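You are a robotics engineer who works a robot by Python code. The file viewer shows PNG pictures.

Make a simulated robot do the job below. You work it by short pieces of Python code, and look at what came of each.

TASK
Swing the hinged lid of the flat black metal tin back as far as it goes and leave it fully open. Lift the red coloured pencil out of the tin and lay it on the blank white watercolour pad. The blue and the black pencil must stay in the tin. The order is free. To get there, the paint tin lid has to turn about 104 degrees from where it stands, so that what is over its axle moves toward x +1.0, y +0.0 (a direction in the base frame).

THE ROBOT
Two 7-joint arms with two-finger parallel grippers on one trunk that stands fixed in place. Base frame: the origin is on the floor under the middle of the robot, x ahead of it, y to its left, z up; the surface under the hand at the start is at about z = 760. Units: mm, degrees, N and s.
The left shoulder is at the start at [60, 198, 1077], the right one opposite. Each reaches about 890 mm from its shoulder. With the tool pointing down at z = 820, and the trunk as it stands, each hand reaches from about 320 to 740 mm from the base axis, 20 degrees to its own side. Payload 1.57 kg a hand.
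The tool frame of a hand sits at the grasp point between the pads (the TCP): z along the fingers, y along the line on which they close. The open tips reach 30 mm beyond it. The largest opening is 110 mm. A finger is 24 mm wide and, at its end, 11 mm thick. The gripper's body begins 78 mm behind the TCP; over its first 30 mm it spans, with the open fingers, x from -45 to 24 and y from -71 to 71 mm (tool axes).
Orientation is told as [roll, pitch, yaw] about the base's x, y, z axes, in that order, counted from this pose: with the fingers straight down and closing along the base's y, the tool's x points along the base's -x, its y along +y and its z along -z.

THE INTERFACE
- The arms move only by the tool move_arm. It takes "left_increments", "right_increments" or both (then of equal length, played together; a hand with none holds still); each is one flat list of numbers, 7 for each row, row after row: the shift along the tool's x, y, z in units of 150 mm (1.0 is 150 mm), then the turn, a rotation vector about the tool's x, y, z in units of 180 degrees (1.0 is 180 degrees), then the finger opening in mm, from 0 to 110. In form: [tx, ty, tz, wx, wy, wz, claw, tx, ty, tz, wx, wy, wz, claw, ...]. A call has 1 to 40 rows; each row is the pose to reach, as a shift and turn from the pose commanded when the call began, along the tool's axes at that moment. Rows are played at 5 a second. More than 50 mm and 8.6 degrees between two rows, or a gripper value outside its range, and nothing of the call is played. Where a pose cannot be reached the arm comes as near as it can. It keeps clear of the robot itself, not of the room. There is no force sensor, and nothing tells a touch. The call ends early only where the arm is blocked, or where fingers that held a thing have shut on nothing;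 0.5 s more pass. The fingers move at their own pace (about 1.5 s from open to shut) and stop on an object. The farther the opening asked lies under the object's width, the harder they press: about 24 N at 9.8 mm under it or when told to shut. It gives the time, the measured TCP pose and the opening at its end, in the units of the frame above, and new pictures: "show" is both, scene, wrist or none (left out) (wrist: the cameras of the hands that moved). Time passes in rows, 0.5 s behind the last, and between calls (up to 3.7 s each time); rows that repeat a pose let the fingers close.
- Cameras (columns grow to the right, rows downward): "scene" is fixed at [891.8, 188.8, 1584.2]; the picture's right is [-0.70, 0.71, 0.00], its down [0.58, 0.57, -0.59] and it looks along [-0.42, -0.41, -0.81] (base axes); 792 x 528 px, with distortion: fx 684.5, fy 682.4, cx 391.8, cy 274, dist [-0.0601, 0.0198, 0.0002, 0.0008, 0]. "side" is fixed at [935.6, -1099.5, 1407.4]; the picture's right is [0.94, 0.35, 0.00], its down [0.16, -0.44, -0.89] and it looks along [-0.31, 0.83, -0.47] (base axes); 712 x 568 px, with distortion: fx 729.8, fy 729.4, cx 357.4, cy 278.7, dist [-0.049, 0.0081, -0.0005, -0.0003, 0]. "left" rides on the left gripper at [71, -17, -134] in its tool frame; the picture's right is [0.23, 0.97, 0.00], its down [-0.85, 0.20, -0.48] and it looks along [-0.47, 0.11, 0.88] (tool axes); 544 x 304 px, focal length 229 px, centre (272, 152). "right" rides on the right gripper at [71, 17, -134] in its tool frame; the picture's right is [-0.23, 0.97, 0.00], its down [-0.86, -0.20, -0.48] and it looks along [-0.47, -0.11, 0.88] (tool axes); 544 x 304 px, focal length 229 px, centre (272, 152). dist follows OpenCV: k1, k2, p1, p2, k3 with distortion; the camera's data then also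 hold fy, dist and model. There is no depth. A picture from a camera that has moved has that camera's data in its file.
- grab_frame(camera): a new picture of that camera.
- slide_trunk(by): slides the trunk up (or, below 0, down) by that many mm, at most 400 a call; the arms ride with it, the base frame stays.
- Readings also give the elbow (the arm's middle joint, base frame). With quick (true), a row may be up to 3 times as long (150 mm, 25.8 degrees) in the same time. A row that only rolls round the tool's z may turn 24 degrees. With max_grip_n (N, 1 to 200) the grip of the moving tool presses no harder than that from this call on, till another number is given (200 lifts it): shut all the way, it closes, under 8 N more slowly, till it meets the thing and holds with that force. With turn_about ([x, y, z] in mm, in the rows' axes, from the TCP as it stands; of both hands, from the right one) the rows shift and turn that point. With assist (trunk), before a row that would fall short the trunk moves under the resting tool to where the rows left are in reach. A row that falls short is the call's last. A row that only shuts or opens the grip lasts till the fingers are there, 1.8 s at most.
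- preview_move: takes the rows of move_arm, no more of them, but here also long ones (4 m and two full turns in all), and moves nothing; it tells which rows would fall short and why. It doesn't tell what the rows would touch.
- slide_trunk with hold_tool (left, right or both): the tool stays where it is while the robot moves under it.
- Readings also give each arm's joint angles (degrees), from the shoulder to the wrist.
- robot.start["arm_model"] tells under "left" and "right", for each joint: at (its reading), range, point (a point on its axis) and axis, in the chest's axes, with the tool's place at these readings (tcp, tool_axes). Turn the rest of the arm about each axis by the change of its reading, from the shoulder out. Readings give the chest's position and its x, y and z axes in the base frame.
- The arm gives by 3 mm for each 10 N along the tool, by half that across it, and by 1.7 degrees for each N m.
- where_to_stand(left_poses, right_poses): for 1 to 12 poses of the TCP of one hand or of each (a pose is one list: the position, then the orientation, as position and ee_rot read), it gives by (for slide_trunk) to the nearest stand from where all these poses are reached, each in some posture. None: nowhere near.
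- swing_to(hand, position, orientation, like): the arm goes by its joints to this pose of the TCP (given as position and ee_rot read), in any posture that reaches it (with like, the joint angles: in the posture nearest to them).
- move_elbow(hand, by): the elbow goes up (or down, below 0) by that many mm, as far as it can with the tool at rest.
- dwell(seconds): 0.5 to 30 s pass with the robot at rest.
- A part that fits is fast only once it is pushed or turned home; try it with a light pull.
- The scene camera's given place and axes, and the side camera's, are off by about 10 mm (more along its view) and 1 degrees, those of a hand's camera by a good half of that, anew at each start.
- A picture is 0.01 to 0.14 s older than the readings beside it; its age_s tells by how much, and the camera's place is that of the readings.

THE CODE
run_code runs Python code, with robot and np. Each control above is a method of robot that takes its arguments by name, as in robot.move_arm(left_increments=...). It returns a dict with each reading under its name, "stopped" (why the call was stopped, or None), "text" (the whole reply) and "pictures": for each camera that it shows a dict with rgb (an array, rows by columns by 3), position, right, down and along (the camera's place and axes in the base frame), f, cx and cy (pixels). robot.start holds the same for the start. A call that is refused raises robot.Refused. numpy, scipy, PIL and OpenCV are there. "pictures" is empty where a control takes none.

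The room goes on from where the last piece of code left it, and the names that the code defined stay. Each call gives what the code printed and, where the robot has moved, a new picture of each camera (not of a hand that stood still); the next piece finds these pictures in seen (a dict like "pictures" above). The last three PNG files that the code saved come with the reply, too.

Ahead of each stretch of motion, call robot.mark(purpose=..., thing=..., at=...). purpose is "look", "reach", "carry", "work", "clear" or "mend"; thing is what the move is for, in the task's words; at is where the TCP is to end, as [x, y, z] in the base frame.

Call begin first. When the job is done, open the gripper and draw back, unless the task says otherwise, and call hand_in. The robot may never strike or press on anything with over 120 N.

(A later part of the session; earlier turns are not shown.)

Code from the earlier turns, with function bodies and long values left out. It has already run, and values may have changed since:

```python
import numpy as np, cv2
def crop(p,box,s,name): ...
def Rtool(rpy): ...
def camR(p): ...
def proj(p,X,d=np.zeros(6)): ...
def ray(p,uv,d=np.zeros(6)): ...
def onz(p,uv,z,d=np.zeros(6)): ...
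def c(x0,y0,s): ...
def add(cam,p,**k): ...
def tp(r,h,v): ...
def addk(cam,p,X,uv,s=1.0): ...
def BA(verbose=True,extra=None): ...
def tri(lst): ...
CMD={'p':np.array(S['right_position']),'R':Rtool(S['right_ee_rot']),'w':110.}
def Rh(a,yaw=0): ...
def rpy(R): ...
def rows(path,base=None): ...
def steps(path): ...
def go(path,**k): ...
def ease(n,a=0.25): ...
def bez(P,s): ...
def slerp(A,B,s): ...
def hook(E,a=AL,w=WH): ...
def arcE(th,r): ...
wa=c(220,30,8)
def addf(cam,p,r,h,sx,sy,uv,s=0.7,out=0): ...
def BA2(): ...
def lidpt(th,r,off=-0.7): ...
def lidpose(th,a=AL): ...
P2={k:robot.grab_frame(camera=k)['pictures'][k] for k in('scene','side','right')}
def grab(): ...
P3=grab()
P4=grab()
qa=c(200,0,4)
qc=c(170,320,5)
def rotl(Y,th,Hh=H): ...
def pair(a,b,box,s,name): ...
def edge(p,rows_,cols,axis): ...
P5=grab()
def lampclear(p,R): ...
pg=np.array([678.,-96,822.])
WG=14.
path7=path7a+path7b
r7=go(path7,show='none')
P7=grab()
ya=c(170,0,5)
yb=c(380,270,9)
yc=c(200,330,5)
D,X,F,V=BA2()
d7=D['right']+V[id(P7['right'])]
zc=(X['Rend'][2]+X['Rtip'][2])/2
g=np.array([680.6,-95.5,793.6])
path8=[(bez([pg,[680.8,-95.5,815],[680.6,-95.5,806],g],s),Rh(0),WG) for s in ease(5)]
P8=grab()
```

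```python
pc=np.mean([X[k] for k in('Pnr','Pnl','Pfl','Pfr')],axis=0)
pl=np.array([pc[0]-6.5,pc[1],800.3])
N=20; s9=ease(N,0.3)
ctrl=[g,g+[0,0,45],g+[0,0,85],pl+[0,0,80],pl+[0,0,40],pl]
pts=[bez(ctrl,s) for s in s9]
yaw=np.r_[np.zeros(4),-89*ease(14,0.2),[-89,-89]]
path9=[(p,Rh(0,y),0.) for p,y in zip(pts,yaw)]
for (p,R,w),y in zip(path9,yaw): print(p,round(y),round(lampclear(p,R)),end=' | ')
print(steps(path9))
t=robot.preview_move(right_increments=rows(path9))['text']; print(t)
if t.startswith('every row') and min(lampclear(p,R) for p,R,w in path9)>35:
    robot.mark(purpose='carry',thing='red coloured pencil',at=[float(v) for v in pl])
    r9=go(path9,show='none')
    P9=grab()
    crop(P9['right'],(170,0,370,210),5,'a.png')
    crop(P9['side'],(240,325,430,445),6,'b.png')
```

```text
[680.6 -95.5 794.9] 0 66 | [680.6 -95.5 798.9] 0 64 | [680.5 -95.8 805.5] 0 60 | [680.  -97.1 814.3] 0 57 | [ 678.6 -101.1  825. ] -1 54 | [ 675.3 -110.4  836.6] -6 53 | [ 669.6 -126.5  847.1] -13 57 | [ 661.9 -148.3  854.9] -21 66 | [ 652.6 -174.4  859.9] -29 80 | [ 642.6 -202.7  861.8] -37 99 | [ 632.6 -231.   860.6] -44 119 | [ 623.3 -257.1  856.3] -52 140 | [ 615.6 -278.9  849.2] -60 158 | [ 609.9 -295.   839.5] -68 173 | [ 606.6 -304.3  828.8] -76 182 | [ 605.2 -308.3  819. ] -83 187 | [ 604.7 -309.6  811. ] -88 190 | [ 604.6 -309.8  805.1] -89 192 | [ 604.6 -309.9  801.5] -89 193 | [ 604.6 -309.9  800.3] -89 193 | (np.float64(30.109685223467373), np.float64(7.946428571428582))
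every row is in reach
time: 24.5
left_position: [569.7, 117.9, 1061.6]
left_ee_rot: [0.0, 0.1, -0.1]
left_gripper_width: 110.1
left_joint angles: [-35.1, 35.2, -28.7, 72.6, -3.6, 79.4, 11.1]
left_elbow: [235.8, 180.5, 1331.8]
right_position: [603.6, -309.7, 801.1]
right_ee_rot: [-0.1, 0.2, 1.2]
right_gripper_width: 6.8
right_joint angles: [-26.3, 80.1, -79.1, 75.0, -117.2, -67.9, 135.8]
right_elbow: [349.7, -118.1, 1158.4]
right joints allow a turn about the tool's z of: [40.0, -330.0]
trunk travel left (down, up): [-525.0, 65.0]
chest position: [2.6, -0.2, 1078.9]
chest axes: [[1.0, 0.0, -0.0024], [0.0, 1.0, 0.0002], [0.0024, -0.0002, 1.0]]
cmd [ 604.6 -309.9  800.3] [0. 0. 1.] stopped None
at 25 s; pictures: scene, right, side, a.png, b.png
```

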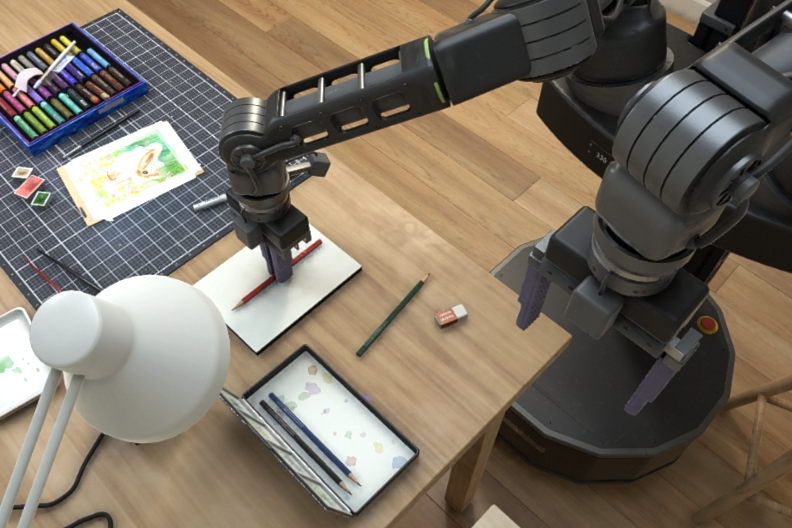

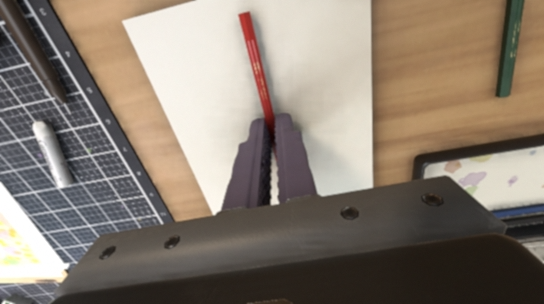

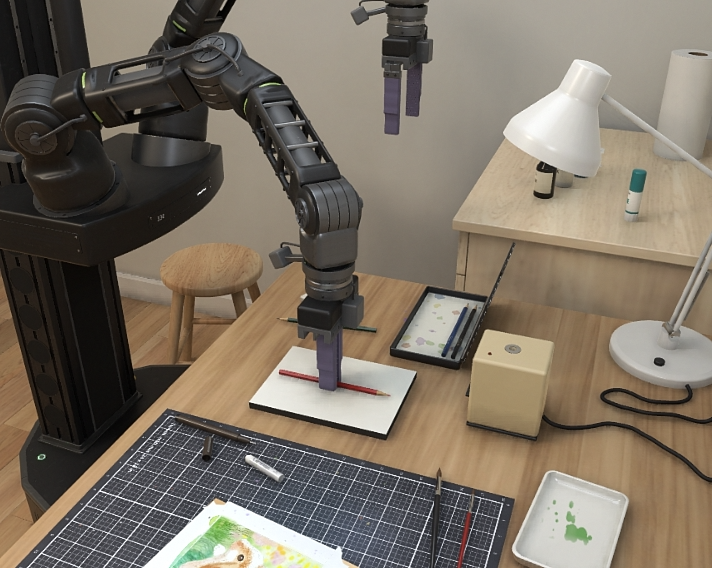

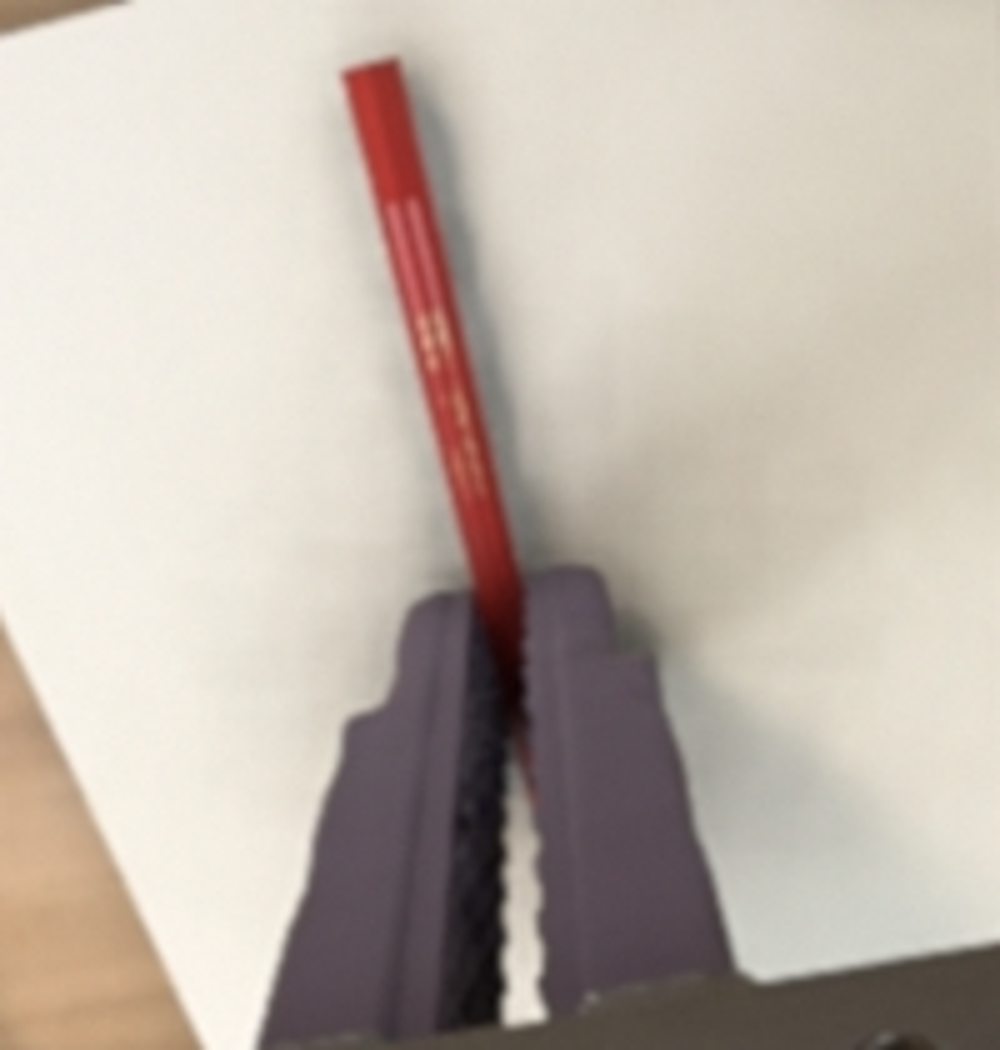

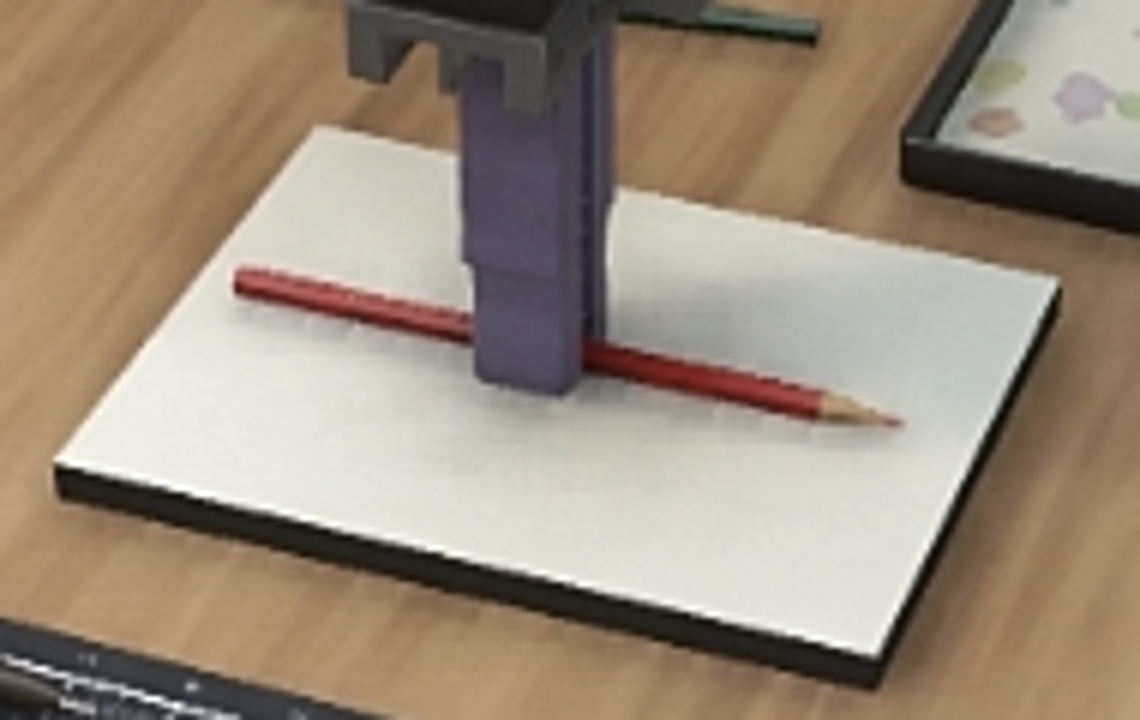

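```python
crop(P9['scene'],(220,230,335,320),10,'a.png')
zb=c(240,325,6)
print('end',tri([('side',P9['side'],zb(236,281)),('right',P9['right'],ya(372,74))]))
print('end in tin',tri([('side',P8['side'],(380+322/11,290+636/11)),('right',P8['right'],ya(372,74))]))
print('pad corner',tri([('side',P9['side'],zb(53,460)),('right',P9['right'],(122,21))]))
for z in (773,774.5,776,778): print(z,(proj(P9['scene'],onz(P9['side'],zb(906,424),z,D['side']),D['scene'])-(220,230))*10)
```

```text
end (array([ 524.3, -312.7,  776. ]), [0.7, 0.7])
end in tin (array([ 679.7, -172.8,  767.6]), [0.2, 0.2])
pad corner (array([ 512.4, -387.1,  772. ]), [0.1, 0.1])
773 [132.4 820.1]
774.5 [118.9 808.8]
776 [105.4 797.5]
778 [ 87.4 782.3]
at 25 s; pictures: a.png
```

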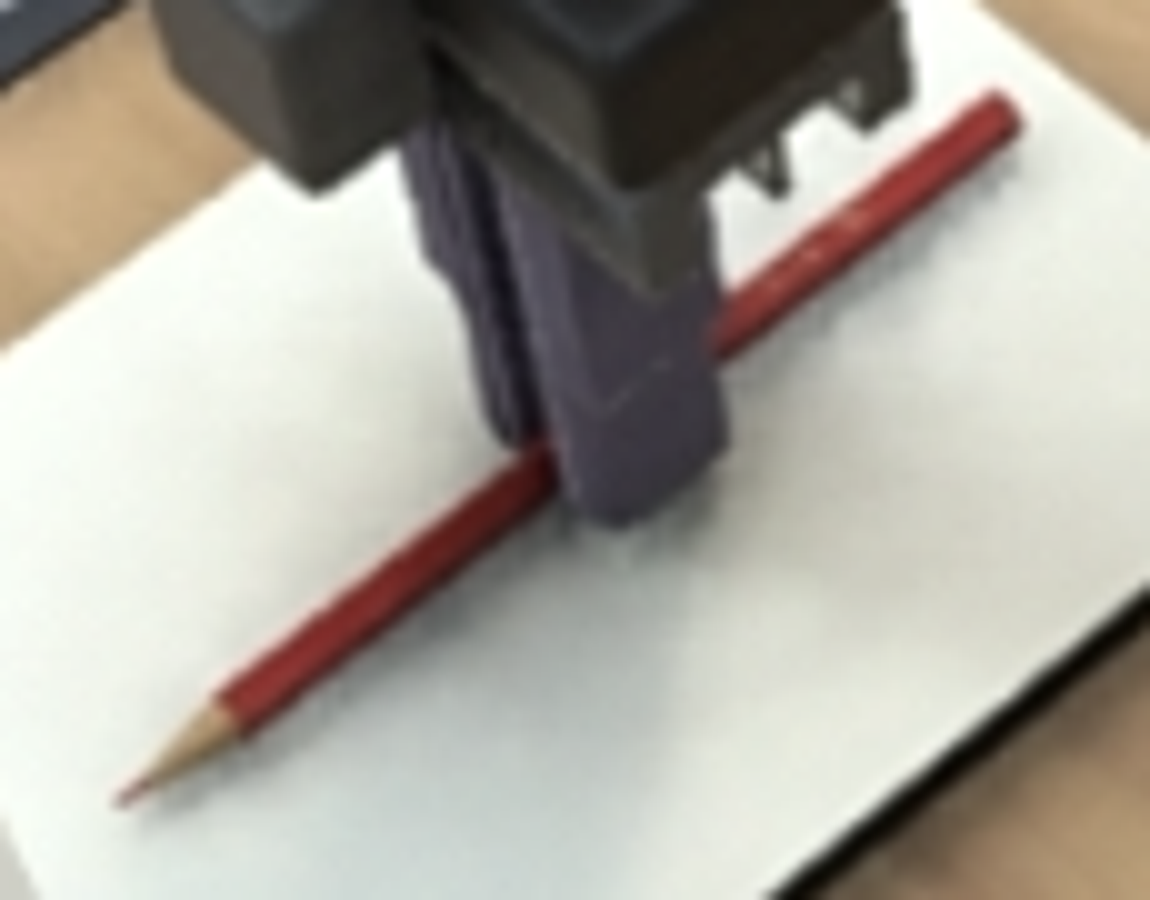

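```python
Rr=CMD['R'].copy(); up=pl+[-55,0,150]
path10=[(pl,Rr,26.)]+[(bez([pl,pl+[0,0,85],up],s),Rr,26+34*s) for s in ease(8,0.35)]
t=robot.preview_move(right_increments=rows(path10))['text']; print(t,steps(path10))
if t.startswith('every row'):
    robot.mark(purpose='clear',thing='red coloured pencil',at=[float(v) for v in up])
    r10=go(path10,show='none')
    P10=grab()
    crop(P10['scene'],(180,200,440,528),4,'a.png')
    crop(P10['side'],(240,230,540,445),4,'b.png')
    crop(P10['scene'],(300,470,370,525),14,'c.png')
```

```text
every row is in reach (np.float64(30.806035431412326), np.float64(0.0))
time: 27.3
left_position: [569.8, 118.0, 1061.5]
left_ee_rot: [0.0, 0.1, -0.1]
left_gripper_width: 110.1
left_joint angles: [-35.0, 35.3, -28.7, 72.5, -3.6, 79.5, 11.1]
left_elbow: [234.4, 181.4, 1331.8]
right_position: [548.9, -310.2, 952.6]
right_ee_rot: [-0.1, 0.0, 1.2]
right_gripper_width: 59.4
right_joint angles: [-41.4, 60.9, -86.0, 88.2, -133.8, -73.2, 136.1]
right_elbow: [288.9, -106.6, 1268.3]
right joints allow a turn about the tool's z of: [40.0, -320.0]
trunk travel left (down, up): [-525.0, 65.0]
chest position: [2.3, -0.1, 1078.7]
chest axes: [[1.0, 0.0, -0.0022], [0.0, 1.0, 0.0001], [0.0022, -0.0001, 1.0]]
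cmd [ 549.6 -309.9  950.3] [0. 0. 1.] stopped None
at 27 s; pictures: scene, right, side, a.png, b.png, c.png
```

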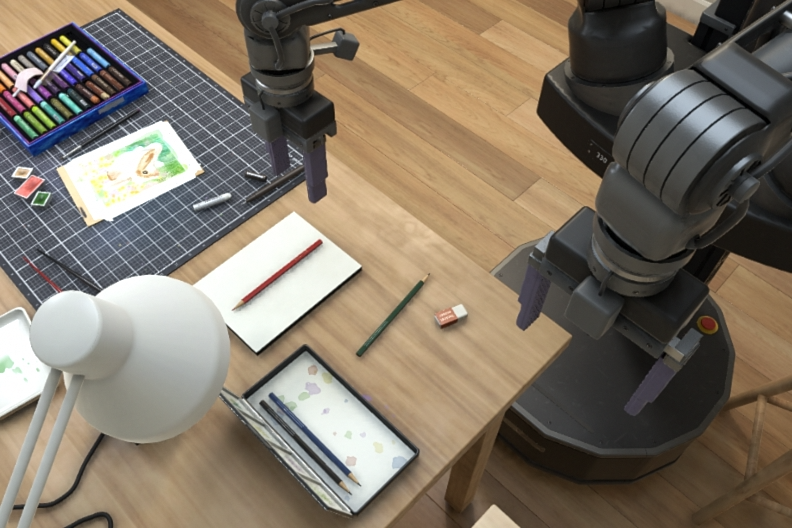

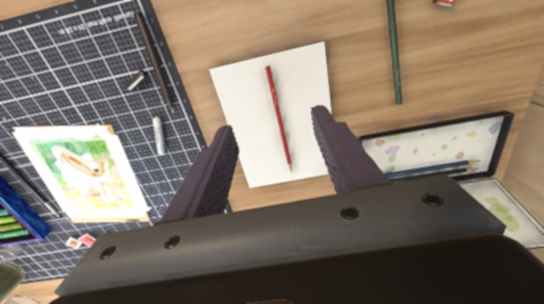

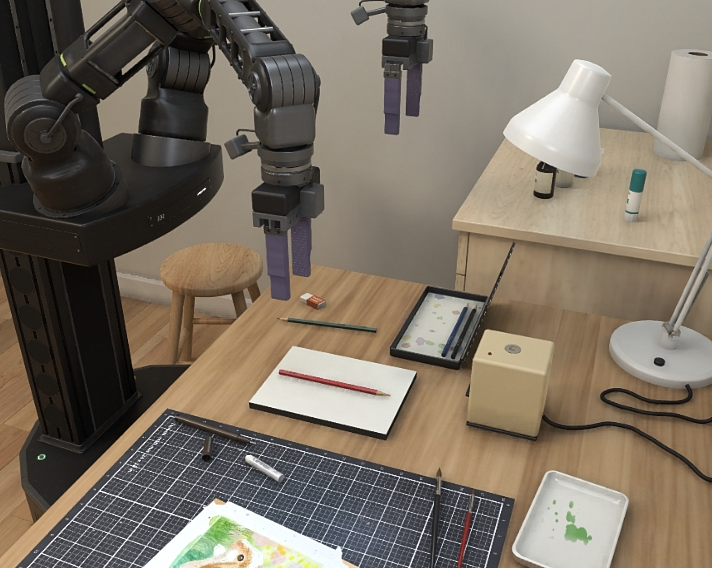

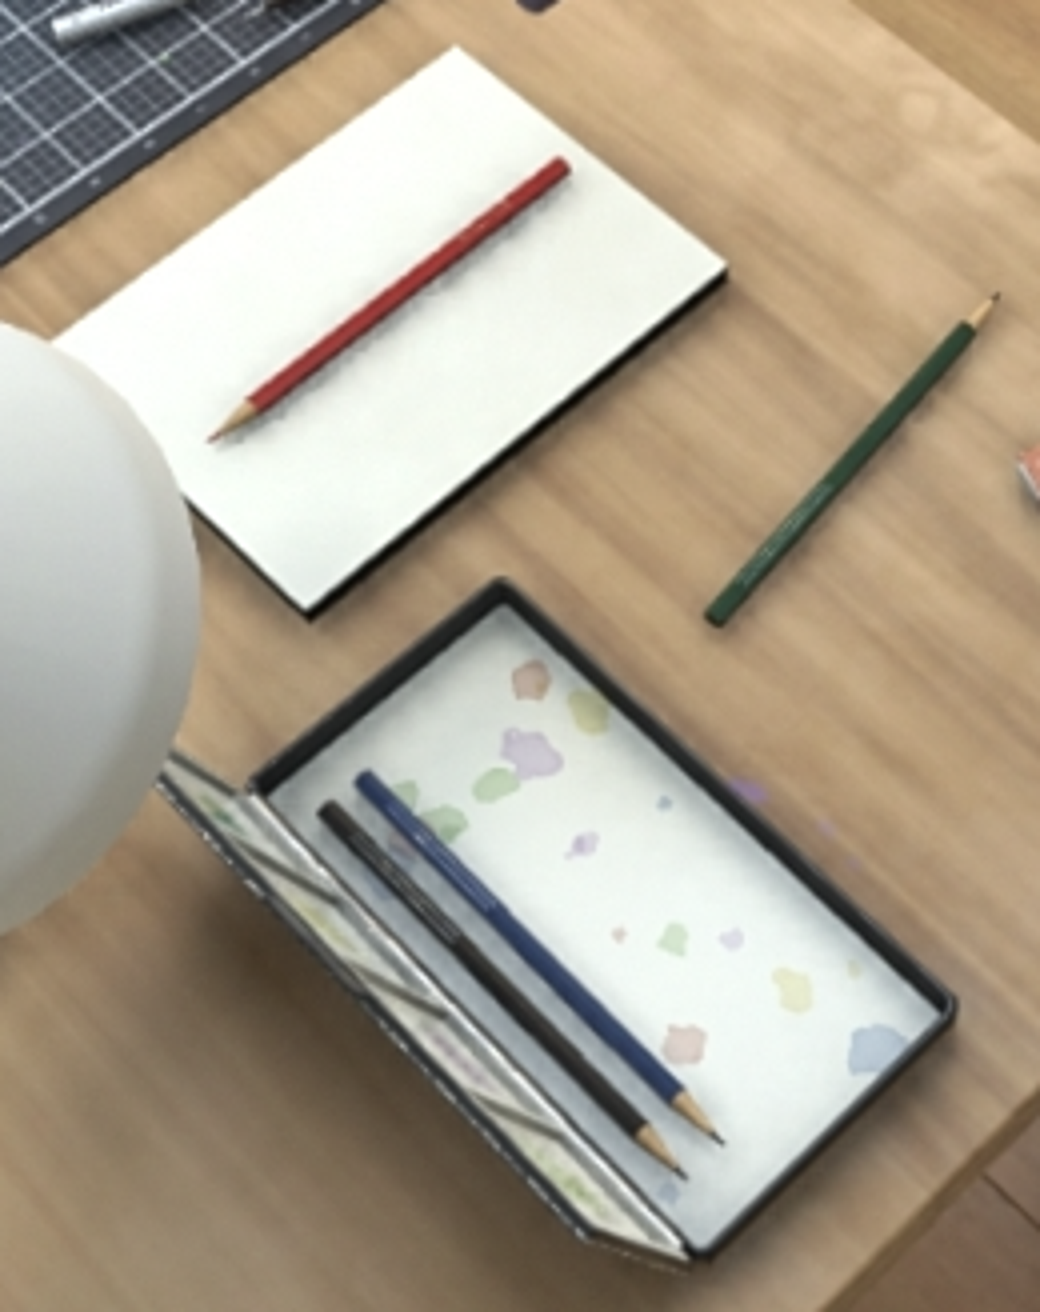

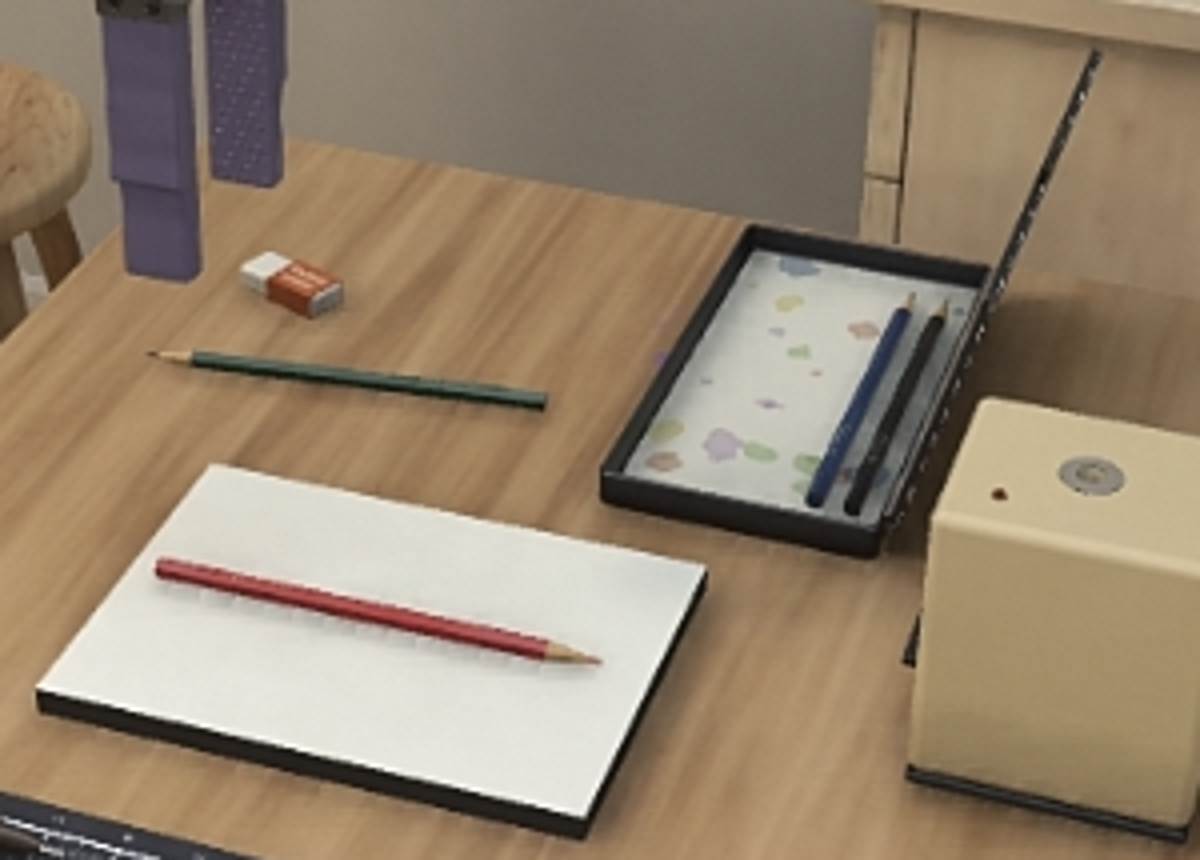

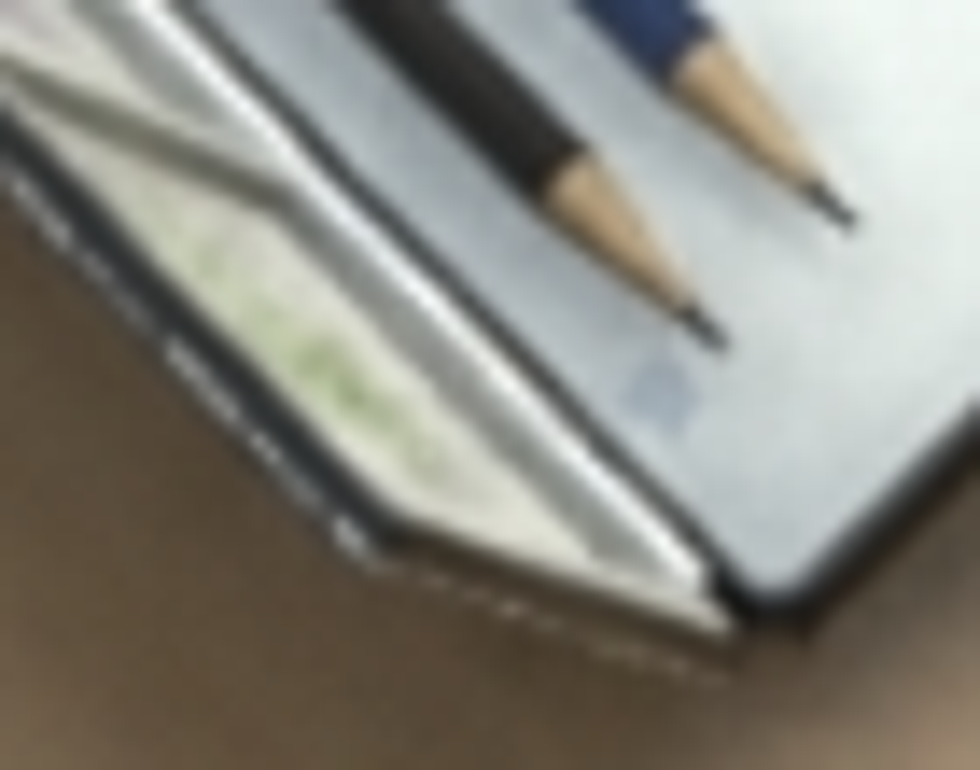

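Request:
hand_in()

```text
Handed in.
```

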